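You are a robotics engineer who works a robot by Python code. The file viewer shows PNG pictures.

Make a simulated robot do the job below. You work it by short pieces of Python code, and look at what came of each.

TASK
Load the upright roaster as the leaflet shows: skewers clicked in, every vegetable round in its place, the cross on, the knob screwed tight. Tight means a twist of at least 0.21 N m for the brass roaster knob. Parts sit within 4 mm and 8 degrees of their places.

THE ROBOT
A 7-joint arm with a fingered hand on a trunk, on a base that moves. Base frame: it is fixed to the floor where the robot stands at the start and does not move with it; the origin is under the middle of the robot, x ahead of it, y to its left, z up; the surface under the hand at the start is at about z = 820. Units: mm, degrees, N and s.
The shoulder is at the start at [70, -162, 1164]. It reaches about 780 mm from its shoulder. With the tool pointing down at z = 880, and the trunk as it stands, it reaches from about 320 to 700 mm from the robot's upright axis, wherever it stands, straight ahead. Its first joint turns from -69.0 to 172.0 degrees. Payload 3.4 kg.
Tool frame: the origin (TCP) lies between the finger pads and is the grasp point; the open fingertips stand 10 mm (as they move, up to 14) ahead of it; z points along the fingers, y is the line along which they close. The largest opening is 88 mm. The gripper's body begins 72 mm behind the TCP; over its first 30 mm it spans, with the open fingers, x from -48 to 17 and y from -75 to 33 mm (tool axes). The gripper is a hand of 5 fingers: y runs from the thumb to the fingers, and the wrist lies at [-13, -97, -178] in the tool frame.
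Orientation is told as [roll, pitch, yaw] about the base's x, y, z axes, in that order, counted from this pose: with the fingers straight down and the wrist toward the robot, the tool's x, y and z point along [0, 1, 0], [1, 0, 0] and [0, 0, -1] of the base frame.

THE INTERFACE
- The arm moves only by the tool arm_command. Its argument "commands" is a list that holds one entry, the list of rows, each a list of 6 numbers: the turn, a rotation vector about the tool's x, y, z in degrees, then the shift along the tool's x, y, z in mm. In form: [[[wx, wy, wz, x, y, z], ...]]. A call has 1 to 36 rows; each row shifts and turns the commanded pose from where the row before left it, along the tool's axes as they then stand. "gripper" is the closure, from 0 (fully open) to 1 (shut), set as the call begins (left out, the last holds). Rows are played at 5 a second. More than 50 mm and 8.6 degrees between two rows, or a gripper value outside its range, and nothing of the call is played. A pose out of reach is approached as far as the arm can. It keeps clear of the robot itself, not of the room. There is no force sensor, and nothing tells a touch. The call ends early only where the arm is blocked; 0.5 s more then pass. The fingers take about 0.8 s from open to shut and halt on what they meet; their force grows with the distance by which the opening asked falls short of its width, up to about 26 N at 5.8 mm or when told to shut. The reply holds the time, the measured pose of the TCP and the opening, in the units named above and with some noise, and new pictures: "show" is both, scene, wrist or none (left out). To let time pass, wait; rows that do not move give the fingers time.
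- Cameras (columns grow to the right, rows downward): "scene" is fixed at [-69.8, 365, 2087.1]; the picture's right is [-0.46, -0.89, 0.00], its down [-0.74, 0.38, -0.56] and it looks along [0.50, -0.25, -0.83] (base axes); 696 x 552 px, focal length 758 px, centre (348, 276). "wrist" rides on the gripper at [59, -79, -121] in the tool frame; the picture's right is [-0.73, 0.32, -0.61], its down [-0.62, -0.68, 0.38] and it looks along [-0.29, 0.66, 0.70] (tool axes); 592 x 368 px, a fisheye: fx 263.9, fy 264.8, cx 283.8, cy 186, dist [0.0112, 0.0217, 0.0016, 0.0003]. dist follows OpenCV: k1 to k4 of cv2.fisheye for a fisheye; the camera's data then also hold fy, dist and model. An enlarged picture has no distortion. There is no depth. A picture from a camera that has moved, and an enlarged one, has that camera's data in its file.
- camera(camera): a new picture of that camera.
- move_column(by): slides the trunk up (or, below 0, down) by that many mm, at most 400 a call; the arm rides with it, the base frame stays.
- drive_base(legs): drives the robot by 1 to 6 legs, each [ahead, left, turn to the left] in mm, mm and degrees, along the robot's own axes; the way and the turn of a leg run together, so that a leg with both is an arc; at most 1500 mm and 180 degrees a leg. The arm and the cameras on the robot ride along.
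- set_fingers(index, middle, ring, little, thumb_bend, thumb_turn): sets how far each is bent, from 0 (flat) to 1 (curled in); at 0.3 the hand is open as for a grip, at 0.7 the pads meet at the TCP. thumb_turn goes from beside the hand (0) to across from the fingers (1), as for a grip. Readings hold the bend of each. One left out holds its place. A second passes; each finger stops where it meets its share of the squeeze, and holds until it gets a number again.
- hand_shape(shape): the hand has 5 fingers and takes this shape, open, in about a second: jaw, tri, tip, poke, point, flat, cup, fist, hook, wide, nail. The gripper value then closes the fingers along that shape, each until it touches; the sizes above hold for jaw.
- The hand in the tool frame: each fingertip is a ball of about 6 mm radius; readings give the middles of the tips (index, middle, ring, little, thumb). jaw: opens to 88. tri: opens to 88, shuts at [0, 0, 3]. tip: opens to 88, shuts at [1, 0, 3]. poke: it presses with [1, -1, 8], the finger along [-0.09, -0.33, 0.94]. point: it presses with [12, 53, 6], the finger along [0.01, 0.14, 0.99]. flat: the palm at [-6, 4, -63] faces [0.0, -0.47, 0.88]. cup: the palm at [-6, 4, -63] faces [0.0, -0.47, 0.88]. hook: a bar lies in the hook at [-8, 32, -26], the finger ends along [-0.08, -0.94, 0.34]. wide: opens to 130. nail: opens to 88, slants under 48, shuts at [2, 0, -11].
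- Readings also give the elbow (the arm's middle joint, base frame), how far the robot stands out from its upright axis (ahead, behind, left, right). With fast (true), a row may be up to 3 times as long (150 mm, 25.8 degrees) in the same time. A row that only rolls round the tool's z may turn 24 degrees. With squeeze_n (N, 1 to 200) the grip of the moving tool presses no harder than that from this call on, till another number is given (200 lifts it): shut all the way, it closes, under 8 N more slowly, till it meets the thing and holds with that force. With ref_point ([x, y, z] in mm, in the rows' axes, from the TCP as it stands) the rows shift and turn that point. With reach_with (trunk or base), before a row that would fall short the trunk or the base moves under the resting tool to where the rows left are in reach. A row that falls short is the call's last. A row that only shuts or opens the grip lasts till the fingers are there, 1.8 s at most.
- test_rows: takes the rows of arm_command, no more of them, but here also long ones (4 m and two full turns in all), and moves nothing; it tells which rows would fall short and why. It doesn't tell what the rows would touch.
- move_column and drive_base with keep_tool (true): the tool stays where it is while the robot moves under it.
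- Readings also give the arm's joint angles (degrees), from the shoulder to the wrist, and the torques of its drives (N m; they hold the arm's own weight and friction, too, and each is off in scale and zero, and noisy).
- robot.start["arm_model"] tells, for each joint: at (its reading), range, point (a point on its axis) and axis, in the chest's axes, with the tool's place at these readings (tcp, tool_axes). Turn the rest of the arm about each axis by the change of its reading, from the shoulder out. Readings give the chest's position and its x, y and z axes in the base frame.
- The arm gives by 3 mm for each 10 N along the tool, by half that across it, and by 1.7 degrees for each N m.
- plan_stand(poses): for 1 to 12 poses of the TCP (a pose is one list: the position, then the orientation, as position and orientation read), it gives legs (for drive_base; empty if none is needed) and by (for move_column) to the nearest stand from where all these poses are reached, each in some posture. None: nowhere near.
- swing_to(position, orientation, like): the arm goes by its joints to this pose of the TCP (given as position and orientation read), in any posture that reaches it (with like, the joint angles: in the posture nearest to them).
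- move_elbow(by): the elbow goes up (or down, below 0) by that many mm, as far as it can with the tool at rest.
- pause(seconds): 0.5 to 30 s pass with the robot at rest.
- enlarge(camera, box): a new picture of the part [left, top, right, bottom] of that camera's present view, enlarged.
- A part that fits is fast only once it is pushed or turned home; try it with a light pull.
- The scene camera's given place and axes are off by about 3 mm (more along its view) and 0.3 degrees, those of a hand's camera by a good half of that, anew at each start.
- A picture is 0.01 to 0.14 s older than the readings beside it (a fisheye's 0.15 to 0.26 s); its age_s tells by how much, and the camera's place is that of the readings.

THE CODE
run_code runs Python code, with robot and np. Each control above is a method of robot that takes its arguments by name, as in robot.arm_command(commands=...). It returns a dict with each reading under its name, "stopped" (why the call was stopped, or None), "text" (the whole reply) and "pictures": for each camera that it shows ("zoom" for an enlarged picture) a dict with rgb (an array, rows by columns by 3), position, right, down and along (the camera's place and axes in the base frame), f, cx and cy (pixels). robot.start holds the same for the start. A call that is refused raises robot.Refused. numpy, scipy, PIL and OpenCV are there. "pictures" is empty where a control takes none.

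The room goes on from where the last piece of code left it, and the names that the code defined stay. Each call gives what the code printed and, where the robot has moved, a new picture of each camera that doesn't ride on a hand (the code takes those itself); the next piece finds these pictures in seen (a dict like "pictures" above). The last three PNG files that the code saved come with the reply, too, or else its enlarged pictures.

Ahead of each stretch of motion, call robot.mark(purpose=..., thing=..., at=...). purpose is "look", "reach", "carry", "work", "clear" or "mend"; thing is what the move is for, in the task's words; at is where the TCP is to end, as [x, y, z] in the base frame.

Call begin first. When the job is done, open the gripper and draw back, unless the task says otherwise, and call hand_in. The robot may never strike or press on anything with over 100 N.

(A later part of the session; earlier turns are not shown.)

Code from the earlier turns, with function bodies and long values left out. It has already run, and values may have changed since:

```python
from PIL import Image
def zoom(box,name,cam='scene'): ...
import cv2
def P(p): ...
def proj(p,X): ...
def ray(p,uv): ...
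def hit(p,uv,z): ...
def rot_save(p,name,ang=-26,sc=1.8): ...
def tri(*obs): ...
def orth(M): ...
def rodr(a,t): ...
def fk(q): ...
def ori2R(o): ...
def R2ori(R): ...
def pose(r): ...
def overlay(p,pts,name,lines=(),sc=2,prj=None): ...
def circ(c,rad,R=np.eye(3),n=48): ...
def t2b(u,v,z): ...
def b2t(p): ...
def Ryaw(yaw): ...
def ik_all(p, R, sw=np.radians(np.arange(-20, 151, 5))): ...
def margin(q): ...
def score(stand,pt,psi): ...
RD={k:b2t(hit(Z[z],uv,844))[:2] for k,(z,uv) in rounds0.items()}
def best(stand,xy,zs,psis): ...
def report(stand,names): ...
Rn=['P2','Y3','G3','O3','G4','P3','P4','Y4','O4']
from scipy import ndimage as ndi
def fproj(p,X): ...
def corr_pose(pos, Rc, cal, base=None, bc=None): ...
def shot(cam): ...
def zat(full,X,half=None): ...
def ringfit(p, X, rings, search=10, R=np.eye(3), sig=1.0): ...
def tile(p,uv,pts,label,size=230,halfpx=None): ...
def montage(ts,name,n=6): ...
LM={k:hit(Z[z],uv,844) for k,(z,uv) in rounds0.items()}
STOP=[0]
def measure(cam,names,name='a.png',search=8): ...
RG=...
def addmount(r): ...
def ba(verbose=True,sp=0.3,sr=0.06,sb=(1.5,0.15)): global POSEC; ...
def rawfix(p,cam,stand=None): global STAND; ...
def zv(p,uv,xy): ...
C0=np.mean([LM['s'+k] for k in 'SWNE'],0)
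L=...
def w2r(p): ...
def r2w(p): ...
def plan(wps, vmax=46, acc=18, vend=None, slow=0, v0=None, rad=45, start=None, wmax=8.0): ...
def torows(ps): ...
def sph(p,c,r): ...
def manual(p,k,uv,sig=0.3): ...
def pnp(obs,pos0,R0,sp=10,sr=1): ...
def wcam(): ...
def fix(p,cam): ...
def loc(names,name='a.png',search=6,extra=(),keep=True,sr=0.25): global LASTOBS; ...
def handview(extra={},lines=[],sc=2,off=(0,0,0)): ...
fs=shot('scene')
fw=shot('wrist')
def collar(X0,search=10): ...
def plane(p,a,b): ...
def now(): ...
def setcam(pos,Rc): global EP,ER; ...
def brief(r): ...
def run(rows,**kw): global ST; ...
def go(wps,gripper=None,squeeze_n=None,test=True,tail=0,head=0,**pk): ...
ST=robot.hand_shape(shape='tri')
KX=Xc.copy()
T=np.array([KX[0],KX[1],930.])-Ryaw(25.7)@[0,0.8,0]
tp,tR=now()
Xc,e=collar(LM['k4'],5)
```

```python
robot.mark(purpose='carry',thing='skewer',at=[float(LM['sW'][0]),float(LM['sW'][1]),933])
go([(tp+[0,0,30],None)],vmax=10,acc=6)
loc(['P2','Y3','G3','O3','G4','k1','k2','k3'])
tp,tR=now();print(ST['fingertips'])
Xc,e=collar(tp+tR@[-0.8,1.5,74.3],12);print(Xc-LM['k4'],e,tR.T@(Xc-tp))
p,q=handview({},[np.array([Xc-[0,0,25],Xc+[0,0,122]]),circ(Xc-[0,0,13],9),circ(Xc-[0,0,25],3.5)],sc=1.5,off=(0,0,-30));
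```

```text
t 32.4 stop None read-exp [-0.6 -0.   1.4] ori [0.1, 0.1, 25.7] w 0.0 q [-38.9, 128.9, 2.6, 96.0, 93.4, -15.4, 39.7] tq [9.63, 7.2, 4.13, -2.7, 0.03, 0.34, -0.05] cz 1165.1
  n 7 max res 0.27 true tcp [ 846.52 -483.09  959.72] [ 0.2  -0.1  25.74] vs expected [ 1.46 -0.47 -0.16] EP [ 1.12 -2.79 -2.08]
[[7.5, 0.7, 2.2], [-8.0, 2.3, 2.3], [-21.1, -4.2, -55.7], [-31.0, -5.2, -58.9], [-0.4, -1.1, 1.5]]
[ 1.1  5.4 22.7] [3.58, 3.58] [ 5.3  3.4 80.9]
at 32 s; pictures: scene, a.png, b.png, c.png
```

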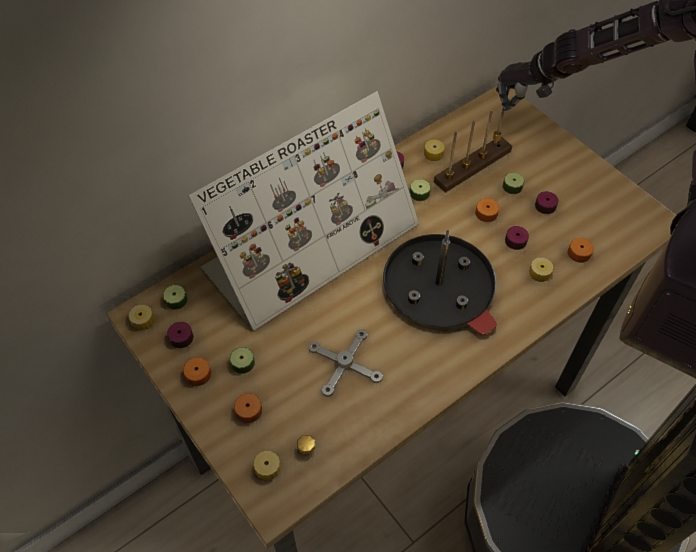

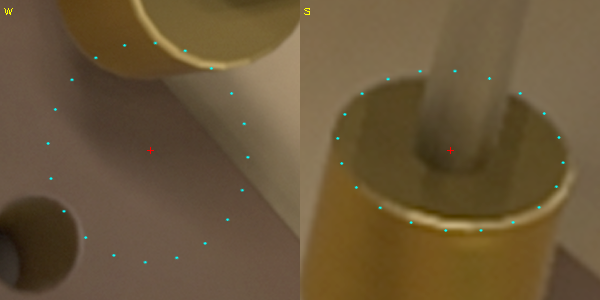

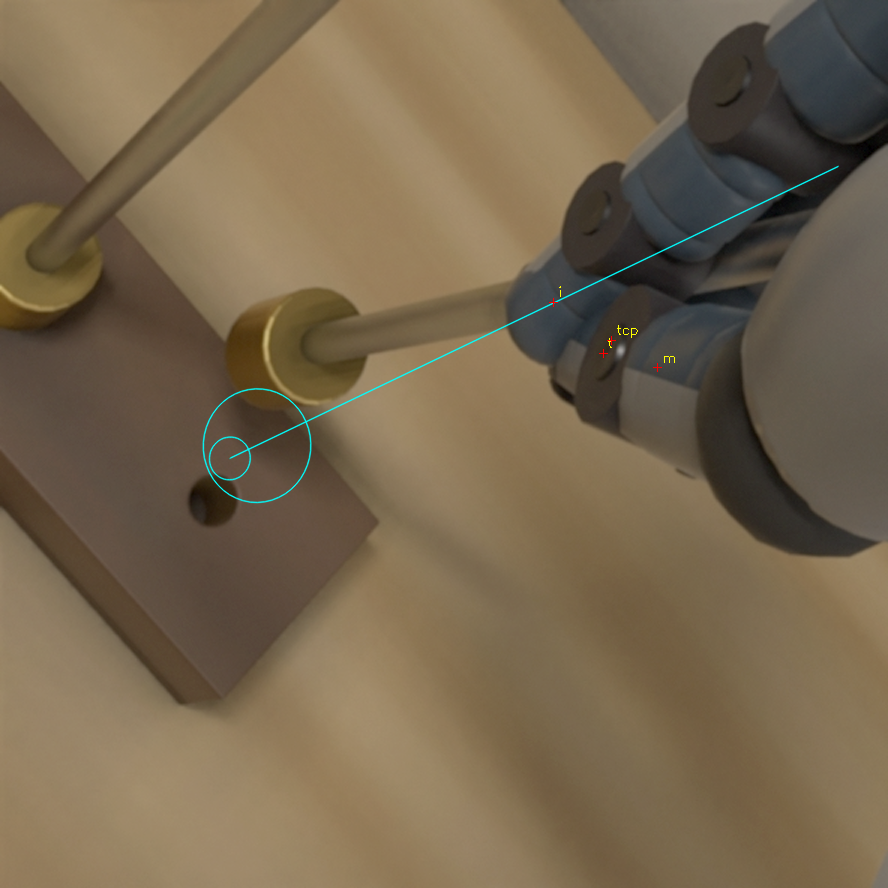

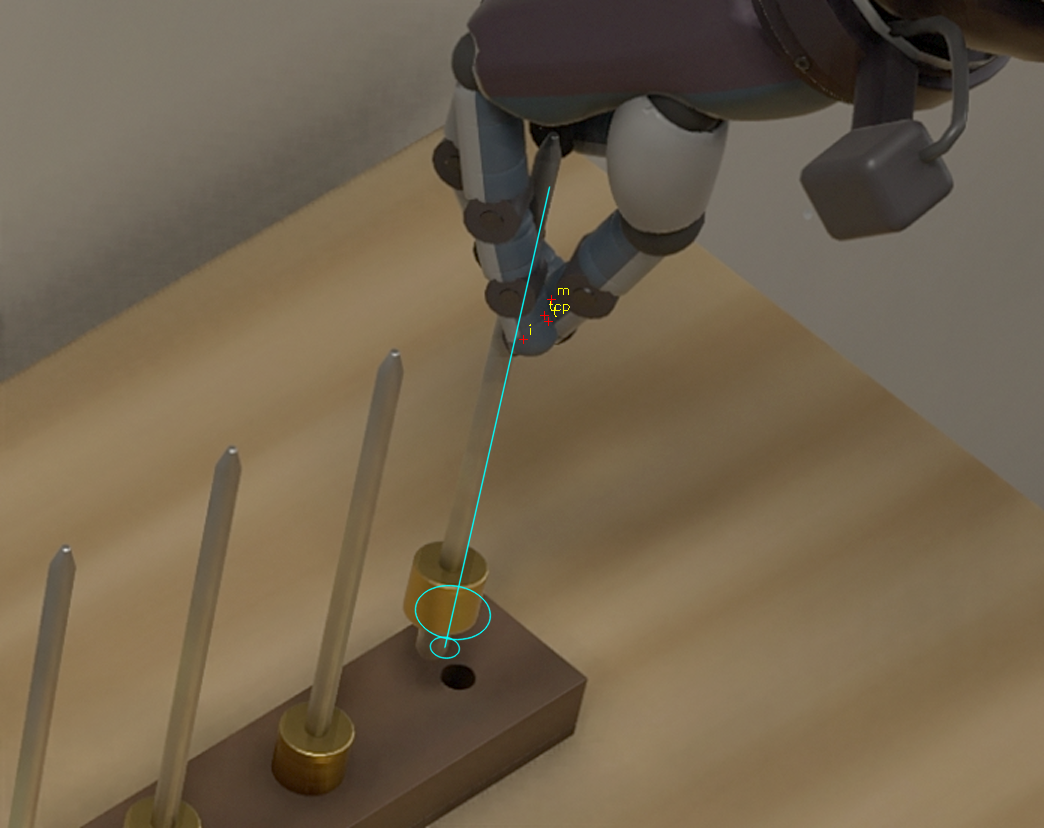

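```python
X0,e=tri((p,(316/1.5,346/1.5)),(q,(451/1.5,564/1.5)))
n1=plane(p,(330/1.5,343/1.5),(505/1.5,306/1.5));n2=plane(q,(453/1.5,560/1.5),(555/1.5,136/1.5));d=np.cross(n1,n2);d/=np.linalg.norm(d)*np.sign(d[2])
print(X0,e,d*100)
def grads(p,sig=1.0):
    im=np.sqrt(p['rgb'].astype(np.float32)/255.)
    return (np.stack([ndi.gaussian_filter(im[...,c],sig,order=(0,1)) for c in range(3)],-1),np.stack([ndi.gaussian_filter(im[...,c],sig,order=(1,0)) for c in range(3)],-1))
def frame(d):
    a=np.cross([0,1,0],d);a/=np.linalg.norm(a);return np.stack([a,np.cross(d,a),d],1)
RR=3.15
def skewer_edges(p,X,d,hmax):
    F=frame(d);U=[];N=[];curves=[]
    def add(P3):
        uv=proj(p,P3);t=np.gradient(uv,axis=0);t/=np.linalg.norm(t,axis=1)[:,None]+1e-9;U.append(uv);N.append(np.stack([t[:,1],-t[:,0]],1))
    v=p['position']-X;s=np.cross(d,v);s/=np.linalg.norm(s);f=np.cross(s,d)
    a=np.linspace(0,2*np.pi,50)[:,None];ring=np.cos(a)*f+np.sin(a)*s
    add(X+8.95*np.concatenate([ring[28:49],ring[:22]]))
    a=np.linspace(-1.4,1.4,16)[:,None];add(X-13*d+8.95*(np.cos(a)*f+np.sin(a)*s))
    for sg in (-1,1):
        add(X+sg*RR*s+np.linspace(8,hmax,30)[:,None]*d);add(X+sg*9*s-np.linspace(1,12,6)[:,None]*d)
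    return np.concatenate(U),np.concatenate(N)
from scipy.optimize import minimize
def skewerfit(X0,d0,hmax=55,name='a.png',search=0):
    fw=shot('wrist');fs=shot('scene');ps=[zat(fw,X0+d0*22,55),zat(fs,X0+d0*22,30)]
    def mk(x): 
        d=d0+np.r_[x[3:5]/50,0];return X0+x[:3],d/np.linalg.norm(d)
    x=np.zeros(5)
    for sig in (5,2.5,1.2):
        G=[grads(p,sig) for p in ps]
        def cost(x):
            X,d=mk(x);t=0
            for p,(gx,gy) in zip(ps,G):
                U,N=skewer_edges(p,X,d,hmax);mx=U[None,:,0].astype(np.float32);my=U[None,:,1].astype(np.float32)
                g=cv2.remap(gx,mx,my,cv2.INTER_CUBIC)[0]*N[:,:1]+cv2.remap(gy,mx,my,cv2.INTER_CUBIC)[0]*N[:,1:]
                t-=(np.linalg.norm(g,axis=1)**0.5).mean()
            return t
        rs=[minimize(cost,xi,method='Nelder-Mead',options=dict(initial_simplex=xi+np.r_[np.zeros((1,5)),np.eye(5)*sig*0.3],xatol=0.02,fatol=1e-5,maxfev=500)) for xi in [x]+([x+np.random.randn(5)*1.0 for _ in range(3)] if sig>2 else [])]
        x=min(rs,key=lambda r:r.fun).x
    X,d=mk(x);ts=[]
    for p in ps:
        U,_=skewer_edges(p,X,d,hmax);pin=proj(p,circ(X-d*PIN,3,frame(d),12));U=np.concatenate([np.repeat(U,2,0),np.repeat(pin,3,0)]);ts.append(tile(p,proj(p,X+d*15),U,'',600,int(np.abs(U-proj(p,X+d*15)).max()*1.15)))
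    montage(ts,name);return X,d
PIN=25
X,d=skewerfit(X0,d);print(X,d*100,'tool',tR.T@(X-tp),tR.T@d*100,tR.T@(X+d*75-tp),tR.T@(X+d*122-tp))
```

```text
[ 847.8 -468.8  889.5] [4.15, 4.15] [ 22.3 -22.2  94.9]
[ 856.7 -467.5  881.2] [ -2.1 -15.   98.8] tool [ 9.3 15.8 78.6] [-12.2  -8.2 -98.9] [0.2 9.7 4.4] [ -5.6   5.8 -42.1]
at 32 s; pictures: a.png
```

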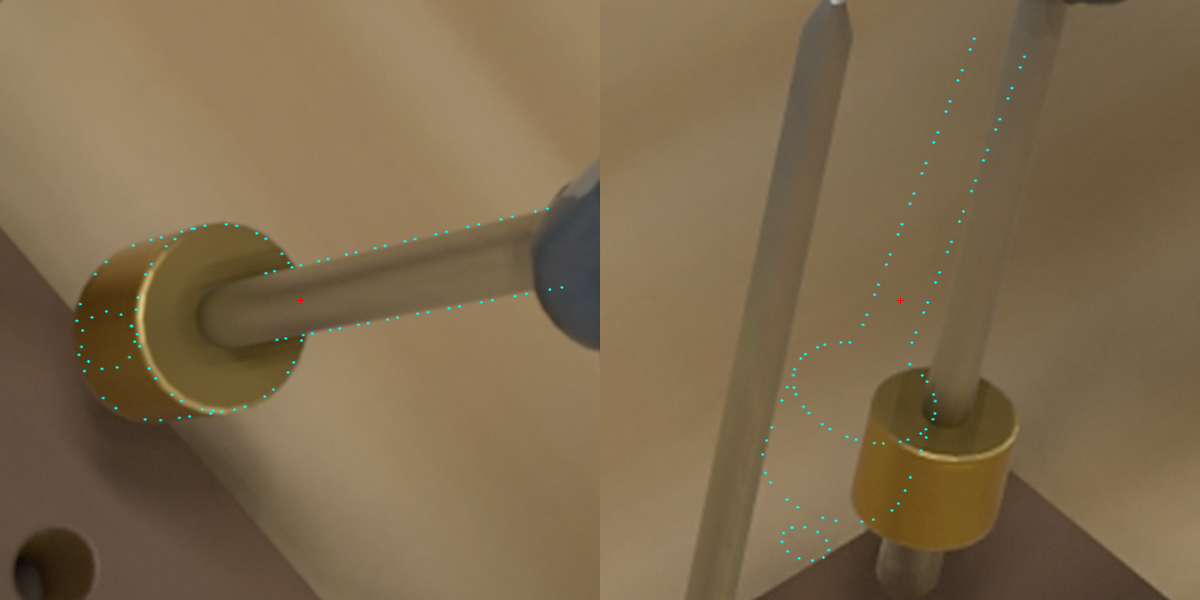

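```python
ST=robot.pause(seconds=0.5);STOP[0]+=1;brief(ST);print(ST['fingertips'])
loc(['P2','Y3','G3','O3','G4','k1','k2','k3'])
tp,tR=now()
p,q=handview({},[],sc=1.5,off=(0,0,-30));
```

```text
t 32.9 stop None read-exp [ 0.  -0.1 -0.1] ori [0.1, 0.1, 25.7] w 0.0 q [-38.9, 128.9, 2.6, 96.0, 93.4, -15.4, 39.7] tq [9.38, 7.64, 3.88, -2.45, -0.03, 0.43, 0.02] cz 1165.1
[[7.5, 0.7, 2.2], [-8.0, 2.3, 2.3], [-21.1, -4.2, -55.7], [-31.0, -5.2, -58.9], [-0.4, -1.1, 1.5]]
  n 7 max res 0.25 true tcp [ 846.96 -482.79  960.39] [ 0.19 -0.08 25.76] vs expected [0.43 0.3  0.66] EP [ 1.56 -2.39 -1.31]
at 33 s; pictures: scene, a.png, b.png, c.png
```

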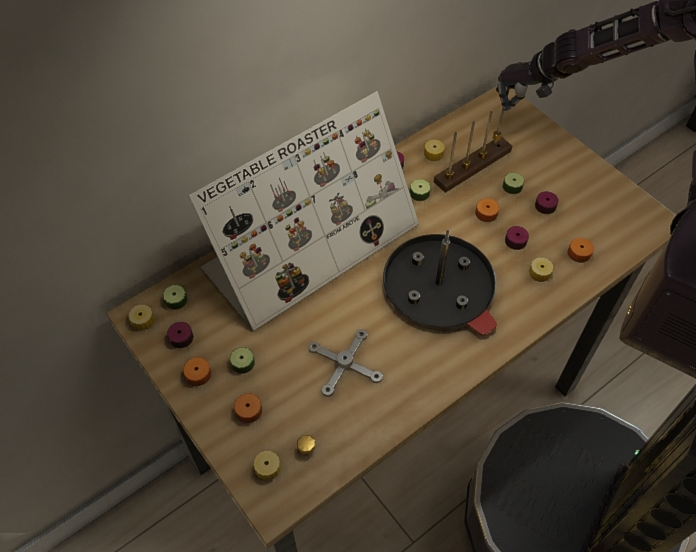

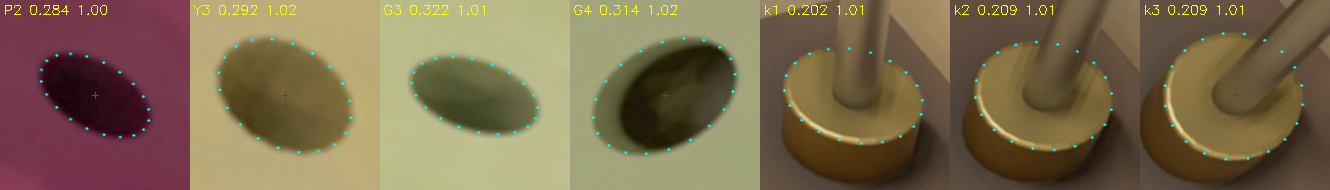

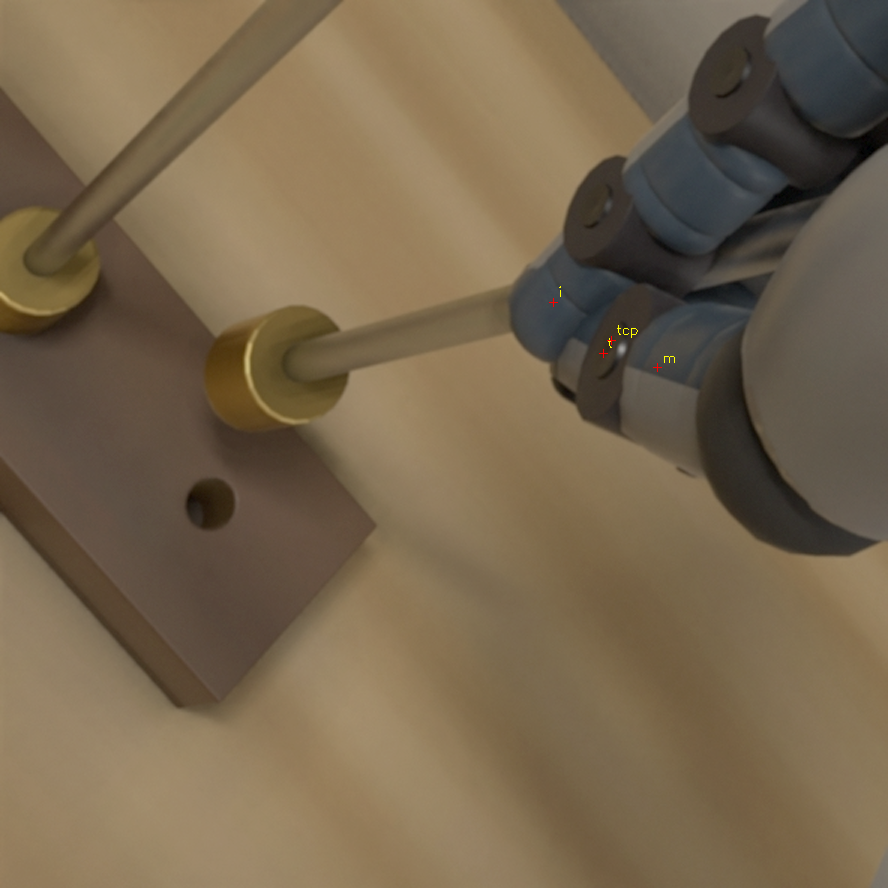

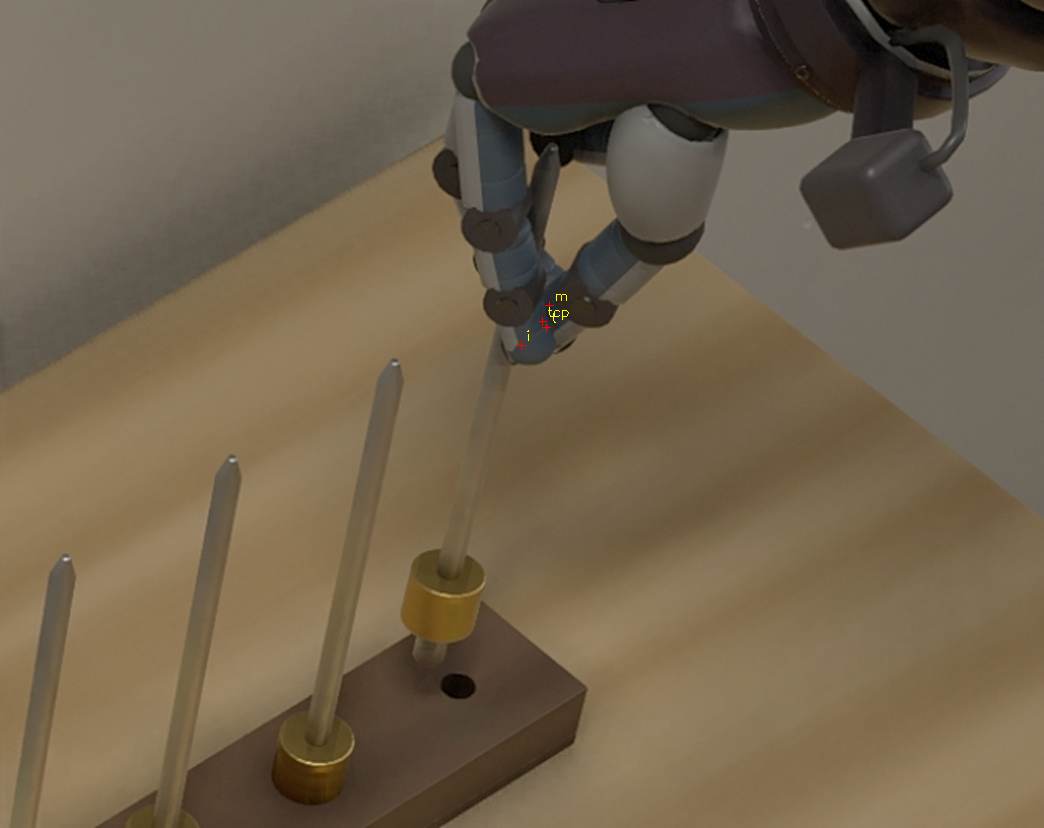

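```python
X0,e=tri((p,(298/1.5,364/1.5)),(q,(449/1.5,572/1.5)))
T0=q and ray(q,(554/1.5,148/1.5))
print(X0,e)
n1=plane(p,(310/1.5,361/1.5),(508/1.5,310/1.5));n2=plane(q,(451/1.5,568/1.5),(554/1.5,148/1.5));d=np.cross(n1,n2);d/=np.linalg.norm(d)*np.sign(d[2]);print(d*100)
X,d=skewerfit(X0,d);print(X,d*100,'tool',tR.T@(X-tp),tR.T@d*100,tR.T@(X+d*75-tp),tR.T@(X+d*122-tp))
print(proj(q,X+d*122)*1.5)
```

```text
[ 846.8 -469.   888.7] [2.43, 2.43]
[ 15.9 -16.8  97.3]
[ 841.9 -466.8  891.6] [ 14.3 -14.8  97.9] tool [16.3  2.3 68.9] [-19.2   6.6 -97.9] [ 1.9  7.2 -4.6] [ -7.1  10.3 -50.6]
[557.5 116.4]
at 33 s; pictures: a.png
```

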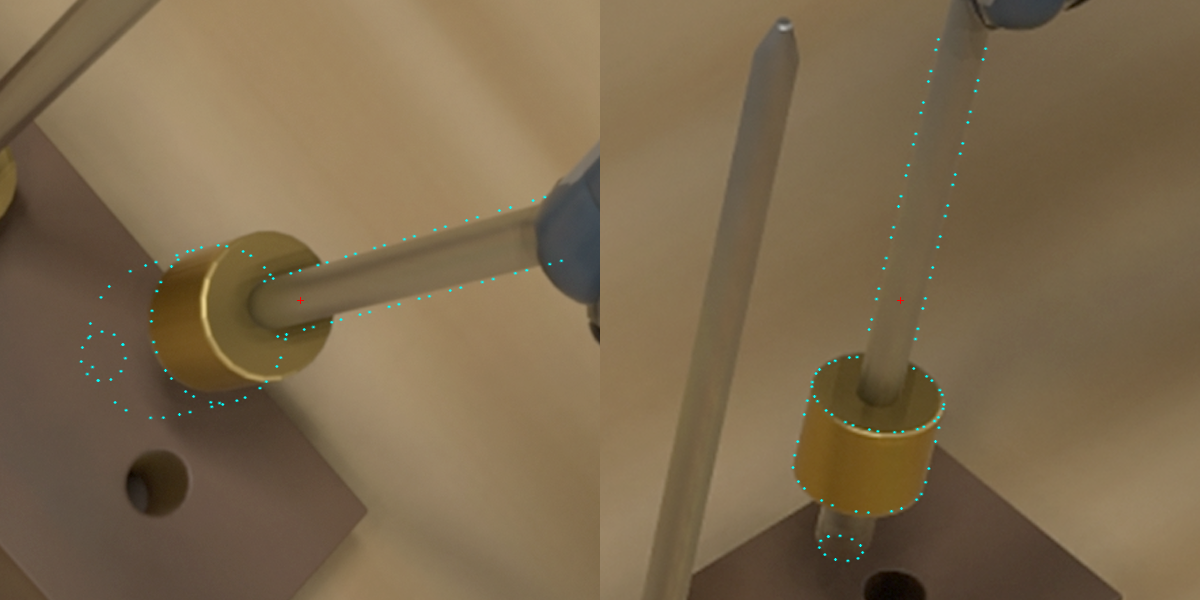

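```python
def look2(X0):
    fw=shot('wrist');fs=shot('scene');a=zat(fw,X0);ra=ringfit(a,X0,RG['k'],9);b=zat(fs,X0);rb=ringfit(b,X0,RG['k'],9)
    return a,ra,b,rb
ts=[]
for dt in (0.7,0.8):
    ST=robot.pause(seconds=dt);a,ra,b,rb=look2(X0)
    print(ST['time'],ST['fingertips'][:2],ST['fingertips'][4],hit(a,ra[0],X0[2]),hit(b,rb[0],X0[2]),tri((a,ra[0]),(b,rb[0])),a['age_s'],b['age_s'])
    ts+=[tile(a,ra[0],ra[3],'w',300,150),tile(b,rb[0],rb[3],'s',300,100)]
montage(ts,'a.png')
```

```text
33.6 [[7.5, 0.7, 2.2], [-8.0, 2.3, 2.3]] [-0.4, -1.1, 1.5] [ 846.  -470.3  888.7] [ 847.8 -466.7  888.7] (array([ 849.7, -470. ,  884.1]), [1.43, 1.43]) 0.221 0.04
34.4 [[7.5, 0.7, 2.2], [-8.0, 2.3, 2.3]] [-0.4, -1.1, 1.5] [ 846.  -470.3  888.7] [ 847.  -466.9  888.7] (array([ 849.3, -470.2,  884.1]), [1.0, 1.0]) 0.219 0.038
at 34 s; pictures: scene, a.png
```

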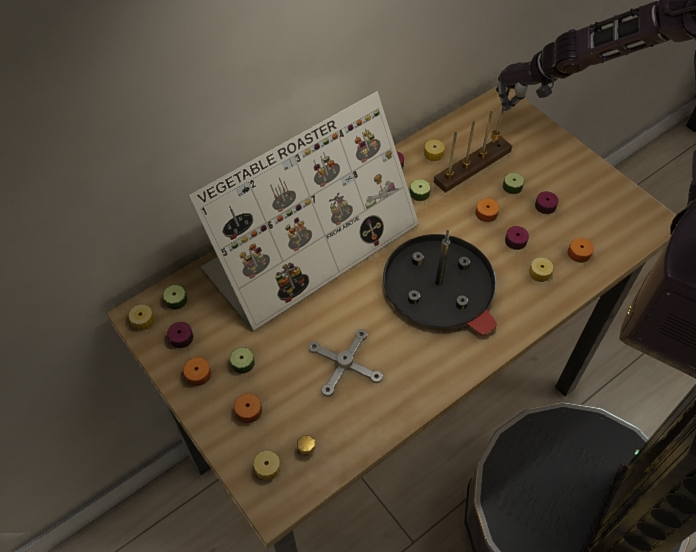

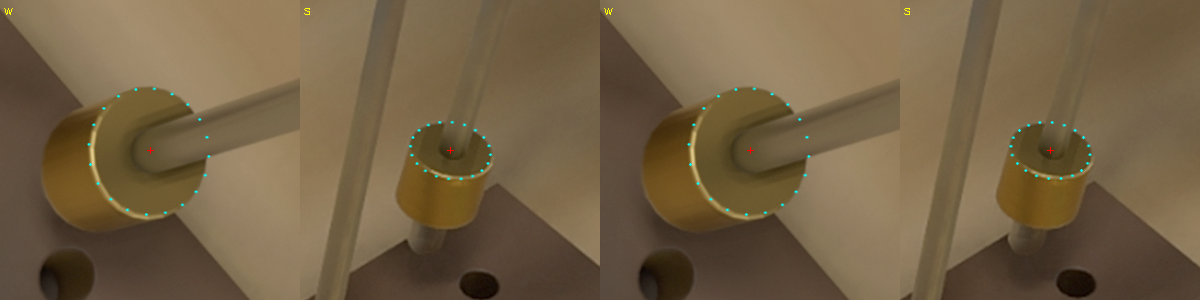

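```python
Xh=tR.T@(np.array([849.3,-470.2,884.5])-tp);Gh=np.array([0,7,0.]);dh=(Gh-Xh)/np.linalg.norm(Gh-Xh);print(Xh,dh*100)
def upright(dh,yaw):
    R=Ryaw(yaw);d=R@dh;ax=np.cross(d,[0,0,1.]);s=np.linalg.norm(ax)
    return rodr(ax/s,np.arcsin(s))@R if s>1e-6 else R
Rt=upright(dh,25.7);print(R2ori(Rt))
S_=LM['sW'];T=S_+[0,0,25+9]-Rt@Xh
wp=[(t2b(738,-625,992),None,25),(t2b(680,-590,1008),None,60),(t2b(622,-290,1008),Rt,60),(np.r_[T[:2],1004],Rt,25),(T,Rt)]
robot.mark(purpose='carry',thing='skewer',at=[float(a) for a in T])
go(wp,vmax=36,acc=8,tail=2)
loc(['sS','sN','sE','c0','c1','c3','G3','O3','P4','G2'],'b.png')
tp,tR=now();print(ST['fingertips'])
X0=tp+tR@Xh
a,ra,b,rb=look2(X0);print(tri((a,ra[0]),(b,rb[0])),X0)
fw=shot('wrist');fs=shot('scene');L=[circ(S_,10.8),circ(S_,4.2)]
overlay(zat(fw,X0,60),[],'a.png',L,sc=1.5);overlay(zat(fs,X0+[0,0,40],45),[],'c.png',L,sc=1.5)
```

```text
[10.1  7.5 75.9] [-13.1  -0.6 -99.1]
[-7.6  0.4 25.7]
TEST: would fall short: row 12, 13, 14, 15, 16, 17, 18 (row 12: joint 1, 2 at its end (1 is at the shoulder); short by 22.0 mm and 1.0 degrees; another posture of the arm reaches the last pose; with reach_with the robot looks for a place from which the rows are in reach)
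fingertips at the last pose, as now bent (base frame): [[574.0, -105.0, 951.0], [583.0, -117.0, 953.0], [579.0, -125.0, 1012.0], [583.0, -133.0, 1017.0], [576.0, -112.0, 953.0]]
Traceback (most recent call last):
  File "code41", line 10, in <module>
    go(wp,vmax=36,acc=8,tail=2)
    ~~^^^^^^^^^^^^^^^^^^^^^^^^^
  File "code32", line 26, in go
    if 'every row is in reach' not in t: print('TEST:',t);raise RuntimeError('would fall short')
                                                          ^^^^^^^^^^^^^^^^^^^^^^^^^^^^^^^^^^^^^^
RuntimeError: would fall short
at 34 s; pictures: scene
```

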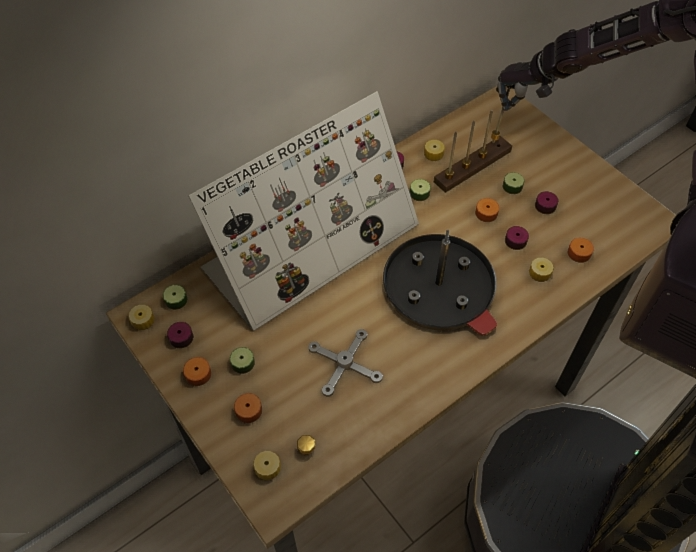

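```python
def test(wps,**pk):
    rows=torows(plan(wps,**pk));t=robot.test_rows(commands=[rows])['text'];return 'ok' if 'every row is in reach' in t else t.split('\n')[0][18:150]
via={'W':t2b(622,-290,1008),'N':t2b(640,-400,1008),'E':t2b(600,-450,1008),'S':t2b(540,-400,1008)}
for k in 'WSNE':
    for yaw in (10,25,40,55,70,85,100,115):
        Rt=upright(dh,yaw);T=LM['s'+k]+[0,0,-8]-Rt@Xh
        print(k,yaw,test([(t2b(738,-625,992),None,25),(t2b(680,-590,1008),None,60),(via[k],Rt,60),(np.r_[T[:2],1004],Rt,25),(T,Rt)],vmax=36,acc=8))
```

```text
W 10 row 11, 12, 13, 14, 15, 16, 17, 18, 19 (row 11: joint 1, 2, 6 at its end (1 is at the shoulder); short by 9.0 mm and 1.0 degrees; an
W 25 row 12, 13, 14, 15, 16, 17, 18, 19 (row 12: joint 1, 2 at its end (1 is at the shoulder); short by 26.0 mm and 1.0 degrees; another 
W 40 row 12, 13, 14, 15, 16, 17, 18, 19 (row 12: joint 1, 2 at its end (1 is at the shoulder); short by 6.0 mm and 0.0 degrees; another p
W 55 row 13, 14, 15, 16, 17, 18, 19 (row 13: joint 1, 2 at its end (1 is at the shoulder); short by 19.0 mm and 1.0 degrees; another post
W 70 row 14, 15, 16, 17, 18, 19 (row 14: joint 1, 2 at its end (1 is at the shoulder); short by 33.0 mm and 2.0 degrees; another posture 
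W 85 row 14, 15, 16, 17, 18, 19 (row 14: joint 1, 2 at its end (1 is at the shoulder); short by 18.0 mm and 1.0 degrees; another posture 
W 100 row 15, 16, 17, 18, 19, 20 (row 15: joint 1, 2 at its end (1 is at the shoulder); short by 20.0 mm and 2.0 degrees; another posture 
W 115 row 16, 17, 18, 19, 20, 21 (row 16: joint 1, 2 at its end (1 is at the shoulder); short by 25.0 mm and 3.0 degrees; another posture 
S 10 row 11, 12, 13, 14, 15, 16, 18 (row 11: joint 2, 6 at its end (1 is at the shoulder); short by 13.0 mm and 1.0 degrees; another post
S 25 row 12, 13, 14, 15, 16, 18 (row 12: joint 2, 6 at its end (1 is at the shoulder); short by 18.0 mm and 0.0 degrees; another posture 
S 40 row 13, 14, 15, 16, 17, 18 (row 13: joint 1, 2, 6 at its end (1 is at the shoulder); short by 16.0 mm and 0.0 degrees; another postu
S 55 row 14, 15, 16, 17, 18 (row 14: joint 1, 2 at its end (1 is at the shoulder); short by 22.0 mm and 0.0 degrees; another posture of t
S 70 row 15, 16, 17, 18 (row 15: joint 1, 2 at its end (1 is at the shoulder); short by 31.0 mm and 0.0 degrees; another posture of the a
S 85 row 16, 17, 18, 19 (row 16: joint 1, 2 at its end (1 is at the shoulder); short by 14.0 mm and 0.0 degrees; another posture of the a
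S 100 row 18, 19, 20 (row 18: joint 1, 2 at its end (1 is at the shoulder); short by 25.0 mm and 0.0 degrees; another posture of the arm r
S 115 row 20, 21, 22, 23 (row 20: joint 1, 2 at its end (1 is at the shoulder); short by 16.0 mm and 0.0 degrees; another posture of the a
N 10 row 11, 12, 13, 14, 15, 16, 17 (row 11: joint 2, 6 at its end (1 is at the shoulder); short by 13.0 mm and 1.0 degrees; another post
N 25 row 12, 13, 14, 15, 16, 17 (row 12: joint 1, 2 at its end (1 is at the shoulder); short by 17.0 mm and 0.0 degrees; another posture 
N 40 row 13, 14, 15, 16, 17 (row 13: joint 1, 2 at its end (1 is at the shoulder); short by 25.0 mm and 0.0 degrees; another posture of t
N 55 row 13, 14, 15, 16, 17 (row 13: joint 1, 2 at its end (1 is at the shoulder); short by 3.0 mm and 0.0 degrees; another posture of th
N 70 row 14, 15, 16, 17 (row 14: joint 1, 2 at its end (1 is at the shoulder); short by 13.0 mm and 0.0 degrees; another posture of the a
N 85 row 15, 16, 17, 18 (row 15: joint 1, 2 at its end (1 is at the shoulder); short by 4.0 mm and 0.0 degrees; another posture of the ar
N 100 row 17, 18, 19 (row 17: joint 1, 2 at its end (1 is at the shoulder); short by 32.0 mm and 0.0 degrees; another posture of the arm r
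N 115 row 18, 19, 20, 21 (row 18: joint 1, 2 at its end (1 is at the shoulder); short by 17.0 mm and 0.0 degrees; another posture of the a
E 10 row 11, 12, 13, 16 (row 11: joint 2, 6 at its end (1 is at the shoulder); short by 11.0 mm and 0.0 degrees; another posture of the a
E 25 row 12, 13, 15, 16 (row 12: joint 2, 6 at its end (1 is at the shoulder); short by 6.0 mm and 0.0 degrees; another posture of the ar
E 40 row 14, 15, 16 (row 14: joint 1, 2 at its end (1 is at the shoulder); short by 23.0 mm and 0.0 degrees; another posture of the arm r
E 55 row 16, 17 (row 16: joint 1, 2 at its end (1 is at the shoulder); short by 8.0 mm and 0.0 degrees; another posture of the arm reache
E 70 ok
E 85 ok
E 100 ok
E 115 ok
at 34 s; pictures: scene
```

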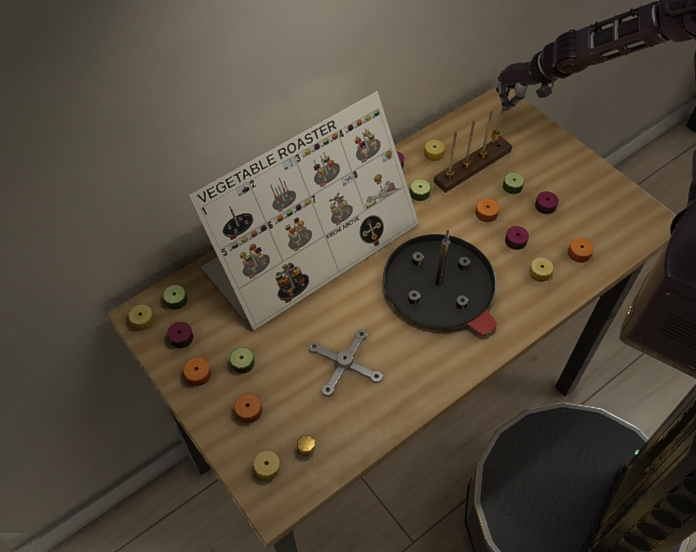

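```python
SW=np.radians(np.arange(50,171,10))
def score(stand,pt,psi,br=2):
    u,v,h,zc=stand;Rb=rodr([0,0,1],np.radians(h))
    p=Rb.T@(np.array(pt,float)-[u,v,zc]);R=Rb.T@Ryaw(psi)
    a=ik_all(p,R,SW)
    if a is None: return -99
    o,el,d=a;m=margin(o[br])
    return min(m.max(),(571-d)*0.8)
RC=b2t(C0)[:2];SK={k:b2t(LM['s'+k])[:2] for k in 'SNWE'}
for k in RD:
    if k in LM: RD[k]=b2t(LM[k])[:2]
def report(stand,names,br=2):
    print(stand,'branch',br)
    print('  ',{k:[round(min(score(stand,[*SK[k],z],ps,br) for z in (915,1030))) for ps in (-30,0,30,60,90)] for k in SK})
    o={}
    for k in names:
        ps=[-60,-45,-30,-15,0,15,30,45,60,75] if k not in('P2','G3') else [15,30];s=[min(score(stand,[*RD[k],z],p_,br) for z in (842,900)) for p_ in ps];o[k]=(round(max(s)),ps[int(np.argmax(s))])
    print('  ',o)
    print('  ',[[round(min(score(stand,[745,v,z],ps,br) for z in (930,1000))) for ps in (-15,0,15,30)] for v in (-477,-627)])
cur=(*np.round(b2t([198.8,-405.1,0])[:2]),19.8,1164)
report(cur,Rn,2);report(cur,Rn,0)
for st in [(122,-434,50,1164),(90,-434,50,1164),(70,-480,50,1164),(60,-520,60,1164),(80,-300,45,1164),(60,-150,30,1164),(120,-100,10,1164),(122,-434,20,1300)]: report(st,Rn,2)
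```

```text
(np.float64(122.0), np.float64(-434.0), 19.8, 1164) branch 2
   {'S': [-30, -23, -15, -7, -6], 'N': [-22, -16, -8, -8, -7], 'W': [-33, -25, -18, -15, -13], 'E': [-17, -9, -5, 2, 3]}
   {'P2': (-22, 15), 'Y3': (-11, 15), 'G3': (-8, 30), 'O3': (4, 45), 'G4': (11, 30), 'P3': (25, 75), 'P4': (7, 75), 'Y4': (-5, 75), 'O4': (-3, 75)}
   [[2, 4, 5, 7], [16, 19, 21, 19]]
(np.float64(122.0), np.float64(-434.0), 19.8, 1164) branch 0
   {'S': [8, 12, 10, 12, 20], 'N': [9, 14, 22, 34, 33], 'W': [6, 14, 20, 31, 38], 'E': [8, 9, 11, 16, 27]}
   {'P2': (12, 15), 'Y3': (37, 15), 'G3': (36, 30), 'O3': (36, 75), 'G4': (39, 60), 'P3': (27, 75), 'P4': (14, 75), 'Y4': (0, -60), 'O4': (-3, 75)}
   [[14, 19, 22, 31], [13, 23, 23, 27]]
(122, -434, 50, 1164) branch 2
   {'S': [-8, -5, -9, -7, 1], 'N': [1, 11, 14, 19, 27], 'W': [-9, 0, 7, 13, 15], 'E': [0, -5, -6, 0, 11]}
   {'P2': (-1, 15), 'Y3': (32, 15), 'G3': (22, 30), 'O3': (28, 75), 'G4': (25, 75), 'P3': (17, 60), 'P4': (7, 75), 'Y4': (-11, 75), 'O4': (0, 75)}
   [[26, 30, 32, 35], [26, 25, 25, 26]]
(90, -434, 50, 1164) branch 2
   {'S': [-5, -2, -5, -2, 8], 'N': [2, 12, 20, 27, 23], 'W': [-8, 3, 9, 14, 14], 'E': [5, 1, 0, 7, 19]}
   {'P2': (-10, 15), 'Y3': (7, 15), 'G3': (13, 30), 'O3': (35, 75), 'G4': (28, 60), 'P3': (21, 75), 'P4': (14, 75), 'Y4': (-5, 75), 'O4': (5, 75)}
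   [[27, 32, 34, 39], [28, 29, 30, 31]]
(70, -480, 50, 1164) branch 2
   {'S': [-8, 1, 6, 8, 17], 'N': [-2, 5, 12, 16, 11], 'W': [-8, -1, 4, 7, 9], 'E': [2, 10, 9, 14, 26]}
   {'P2': (-19, 15), 'Y3': (-3, 0), 'G3': (3, 30), 'O3': (38, 75), 'G4': (35, 60), 'P3': (24, 75), 'P4': (16, 75), 'Y4': (-2, -60), 'O4': (2, 75)}
   [[27, 30, 35, 40], [31, 34, 34, 35]]
(60, -520, 60, 1164) branch 2
   {'S': [-3, 3, 8, 10, 19], 'N': [4, 12, 18, 23, 19], 'W': [-5, 2, 8, 13, 15], 'E': [6, 12, 11, 16, 27]}
   {'P2': (-22, 15), 'Y3': (2, 0), 'G3': (10, 30), 'O3': (37, 75), 'G4': (29, 75), 'P3': (21, 75), 'P4': (16, 75), 'Y4': (1, -60), 'O4': (1, 75)}
   [[26, 29, 35, 39], [28, 28, 29, 29]]
(80, -300, 45, 1164) branch 2
   {'S': [-7, -14, -13, -5, 6], 'N': [9, 13, 16, 26, 29], 'W': [2, 5, 4, 11, 23], 'E': [0, -3, 2, 12, 24]}
   {'P2': (-16, 15), 'Y3': (0, -15), 'G3': (44, 30), 'O3': (29, 60), 'G4': (30, -45), 'P3': (23, 45), 'P4': (20, 60), 'Y4': (12, 75), 'O4': (9, 60)}
   [[33, 35, 36, 37], [33, 33, 35, 26]]
(60, -150, 30, 1164) branch 2
   {'S': [-7, -8, -1, 10, 22], 'N': [17, 22, 29, 37, 17], 'W': [7, 6, 10, 21, 27], 'E': [9, 11, 20, 29, 15]}
   {'P2': (-99, 15), 'Y3': (-99, -60), 'G3': (-5, 15), 'O3': (40, -15), 'G4': (43, -30), 'P3': (33, -60), 'P4': (28, 45), 'Y4': (23, 75), 'O4': (22, 30)}
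   [[32, 32, 20, 7], [-99, -99, -99, -99]]
(120, -100, 10, 1164) branch 2
   {'S': [-11, -11, -3, 8, 19], 'N': [10, 17, 21, 17, 5], 'W': [3, 2, 7, 17, 14], 'E': [6, 8, 17, 30, 15]}
   {'P2': (-99, 15), 'Y3': (-99, -60), 'G3': (-8, 15), 'O3': (21, 0), 'G4': (10, -30), 'P3': (43, -15), 'P4': (38, 30), 'Y4': (31, 60), 'O4': (25, 30)}
   [[12, 9, 6, 0], [-18, -99, -99, -99]]
(122, -434, 20, 1300) branch 2
   {'S': [-34, -32, -27, -22, -19], 'N': [-30, -26, -22, -19, -21], 'W': [-39, -33, -27, -24, -24], 'E': [-27, -22, -17, -14, -13]}
   {'P2': (-99, 15), 'Y3': (-41, 0), 'G3': (-30, 15), 'O3': (-22, 30), 'G4': (-20, 15), 'P3': (-4, 45), 'P4': (-7, 45), 'Y4': (2, 30), 'O4': (4, 45)}
   [[-14, -11, -11, -11], [-7, -7, -8, -9]]
at 34 s; pictures: none, as the robot has not moved
```

```python
YW=95;Rt=upright(dh,YW)
S_=LM['sE'];T=S_+[0,0,25+9]-Rt@Xh
wp=[(t2b(735,-625,985),None,20),(t2b(665,-570,998),upright(dh,50),80),(np.r_[T[:2],995],Rt,30),(T,Rt)]
print(test(wp[:-1]+[(T-[0,0,50],Rt)],vmax=36,acc=8))
robot.mark(purpose='carry',thing='skewer',at=[float(a) for a in T])
go(wp,vmax=34,acc=8,tail=2,wmax=7)
loc(['sS','sN','sW','c0','c1','c3','G3','O3','P4','G2'],'b.png',search=9)
tp,tR=now();print(ST['fingertips'])
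X0=tp+tR@Xh
a,ra,b,rb=look2(X0);print(tri((a,ra[0]),(b,rb[0])),X0)
fw=shot('wrist');fs=shot('scene');L=[circ(S_,10.8),circ(S_,4.2)]
p=zat(fw,X0,60);q=zat(fs,X0+[0,0,40],45)
overlay(p,[],'a.png',L,sc=1.5);overlay(q,[],'c.png',L,sc=1.5)
```

```text
ok
t 38.5 stop None read-exp [-0.8  0.4 -2.4] ori [-7.5, 0.8, 94.9] w 0.0 q [-57.5, 139.8, 41.7, 125.5, 68.7, -22.8, 28.3] tq [9.85, 1.53, 4.23, -0.93, -0.03, 0.39, -0.01] cz 1163.8
  n 5 max res 0.55 true tcp [ 605.56 -243.82  953.62] [-7.74  0.57 94.95] vs expected [-3.01  4.73 -3.03] EP [-0.64  1.98 -1.98]
[[7.5, 0.7, 2.2], [-8.0, 2.3, 2.3], [-21.1, -4.2, -55.7], [-31.0, -5.2, -58.9], [-0.4, -1.1, 1.5]]
(array([ 605.4, -246. ,  869. ]), [0.22, 0.22]) [ 605.2 -237.1  877. ]
at 38 s; pictures: scene, b.png, a.png, c.png
```

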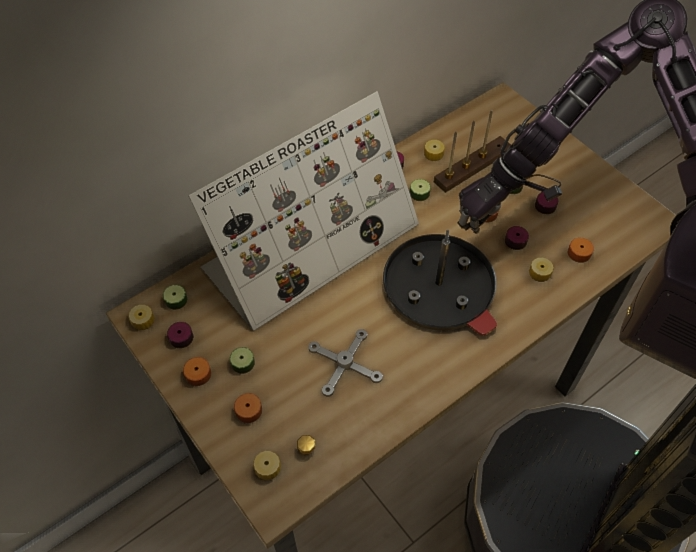

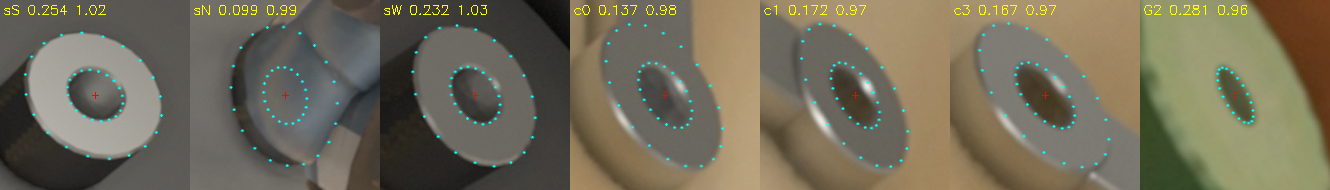

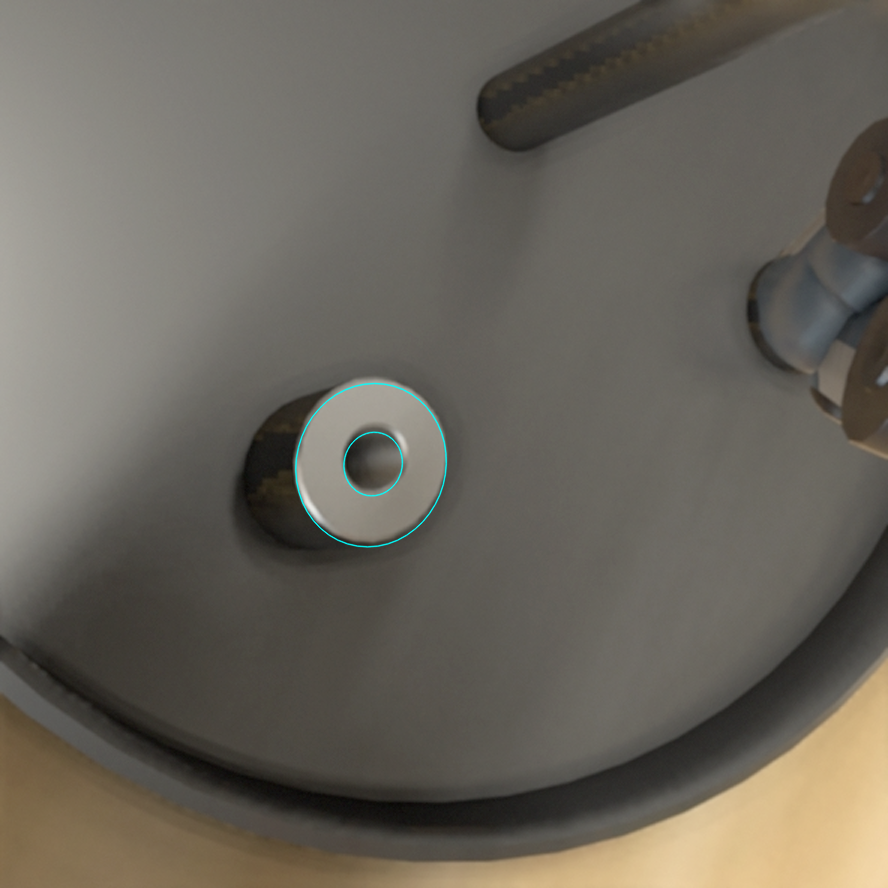

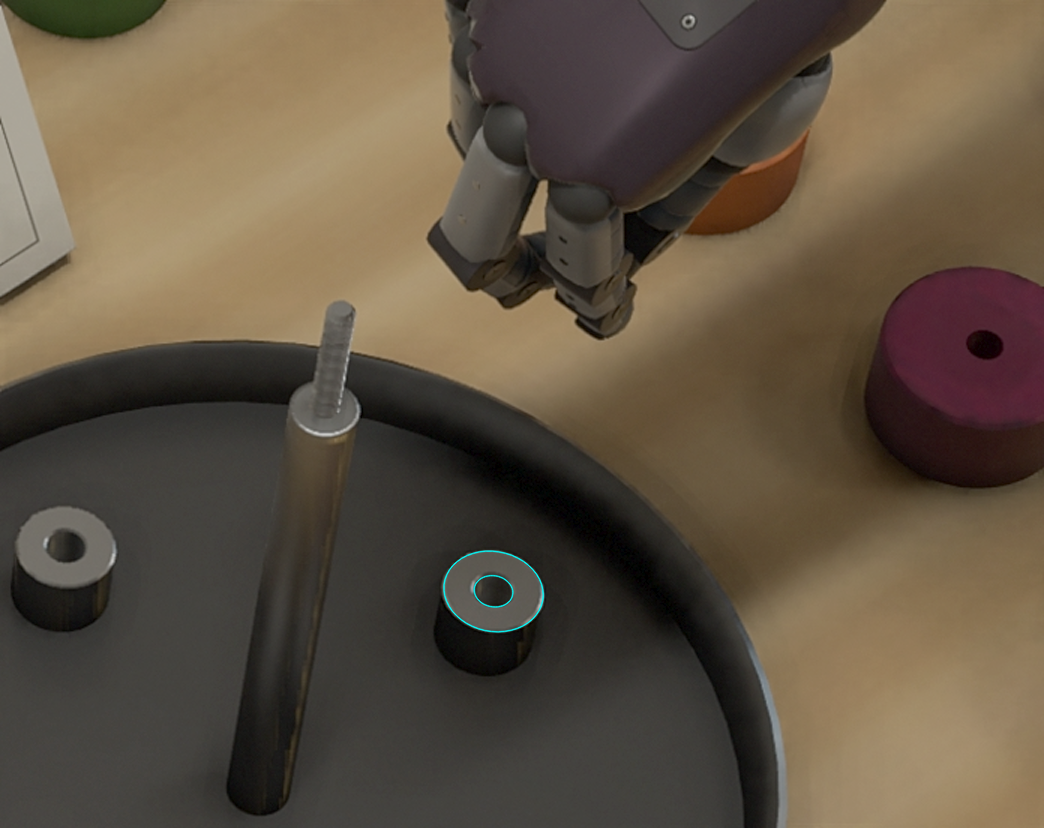

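```python
p=zoom([440,100,640,260],'a.png')
w=robot.camera(camera='wrist')['pictures']['wrist'];Image.fromarray(w['rgb']).resize((1184,736),Image.LANCZOS).save('b.png')
p=zoom([520,155,600,220],'c.png')
```

```text
at 38 s; pictures: a.png, b.png, c.png
```

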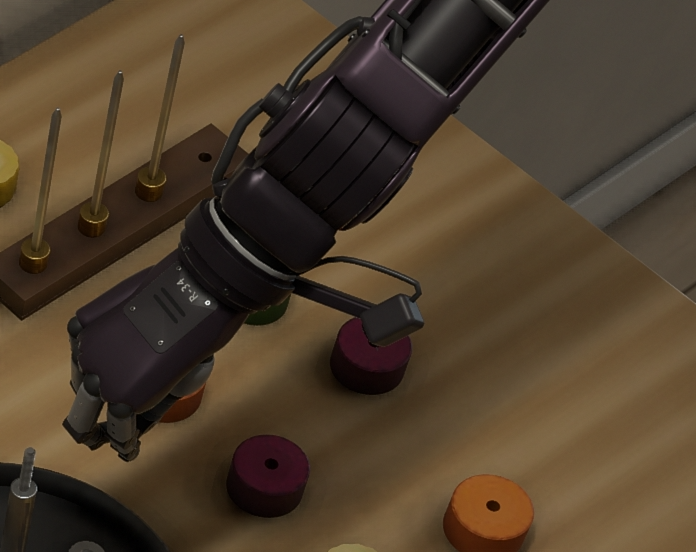

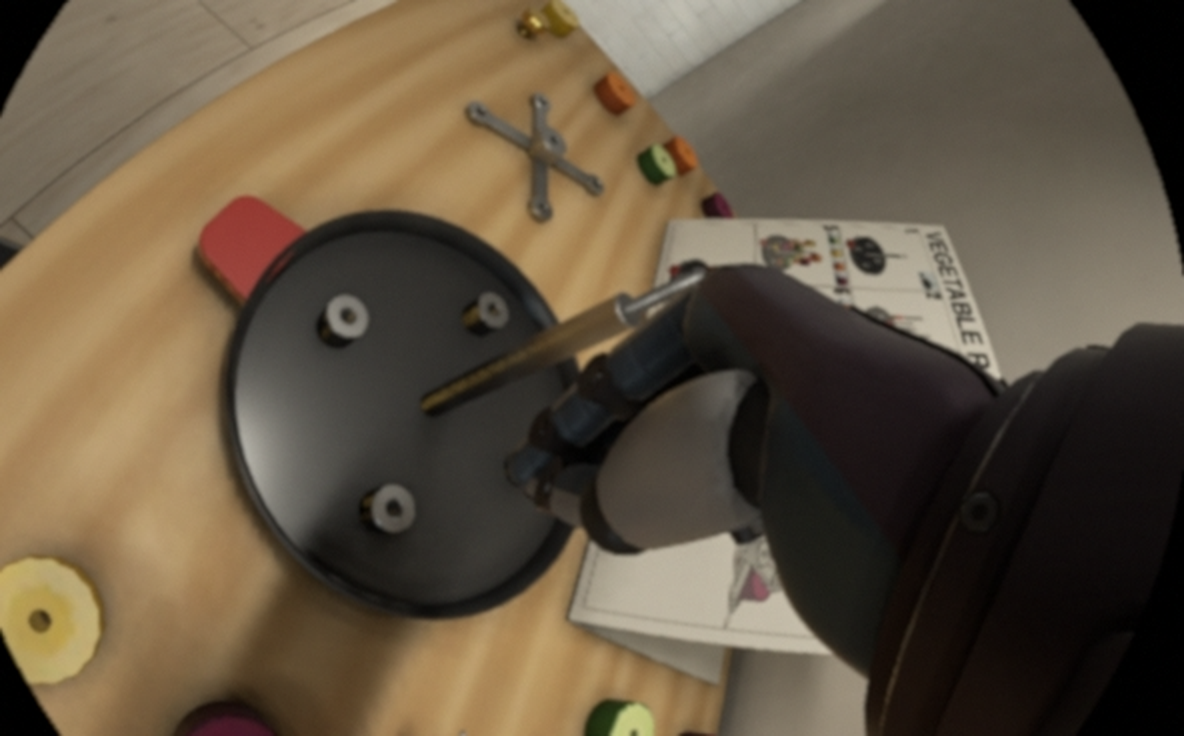

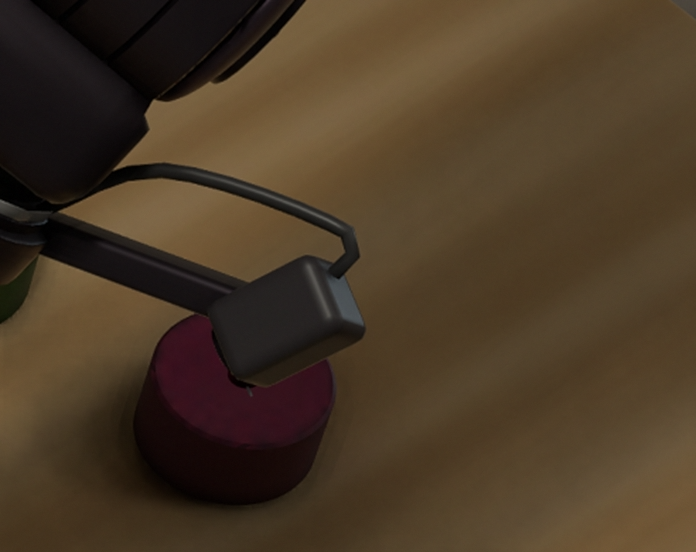

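```python
p=fix(robot.enlarge(camera='wrist',box=[190,308,270,368])['pictures']['zoom'],'wrist');Image.fromarray(p['rgb']).save('a.png')
fw=shot('wrist');print({k:fproj(fw,LM[k]) for k in ('O3','G3','P4','G4','k1')})
print(p['rgb'].shape)
```

```text
{'O3': array([211.4, 416.4]), 'G3': array([316.8, 368.4]), 'P4': array([116.5, 387.3]), 'G4': array([198.4, 506.4]), 'k1': array([301.8, 423.3])}
(592, 592, 3)
at 38 s; pictures: a.png
```

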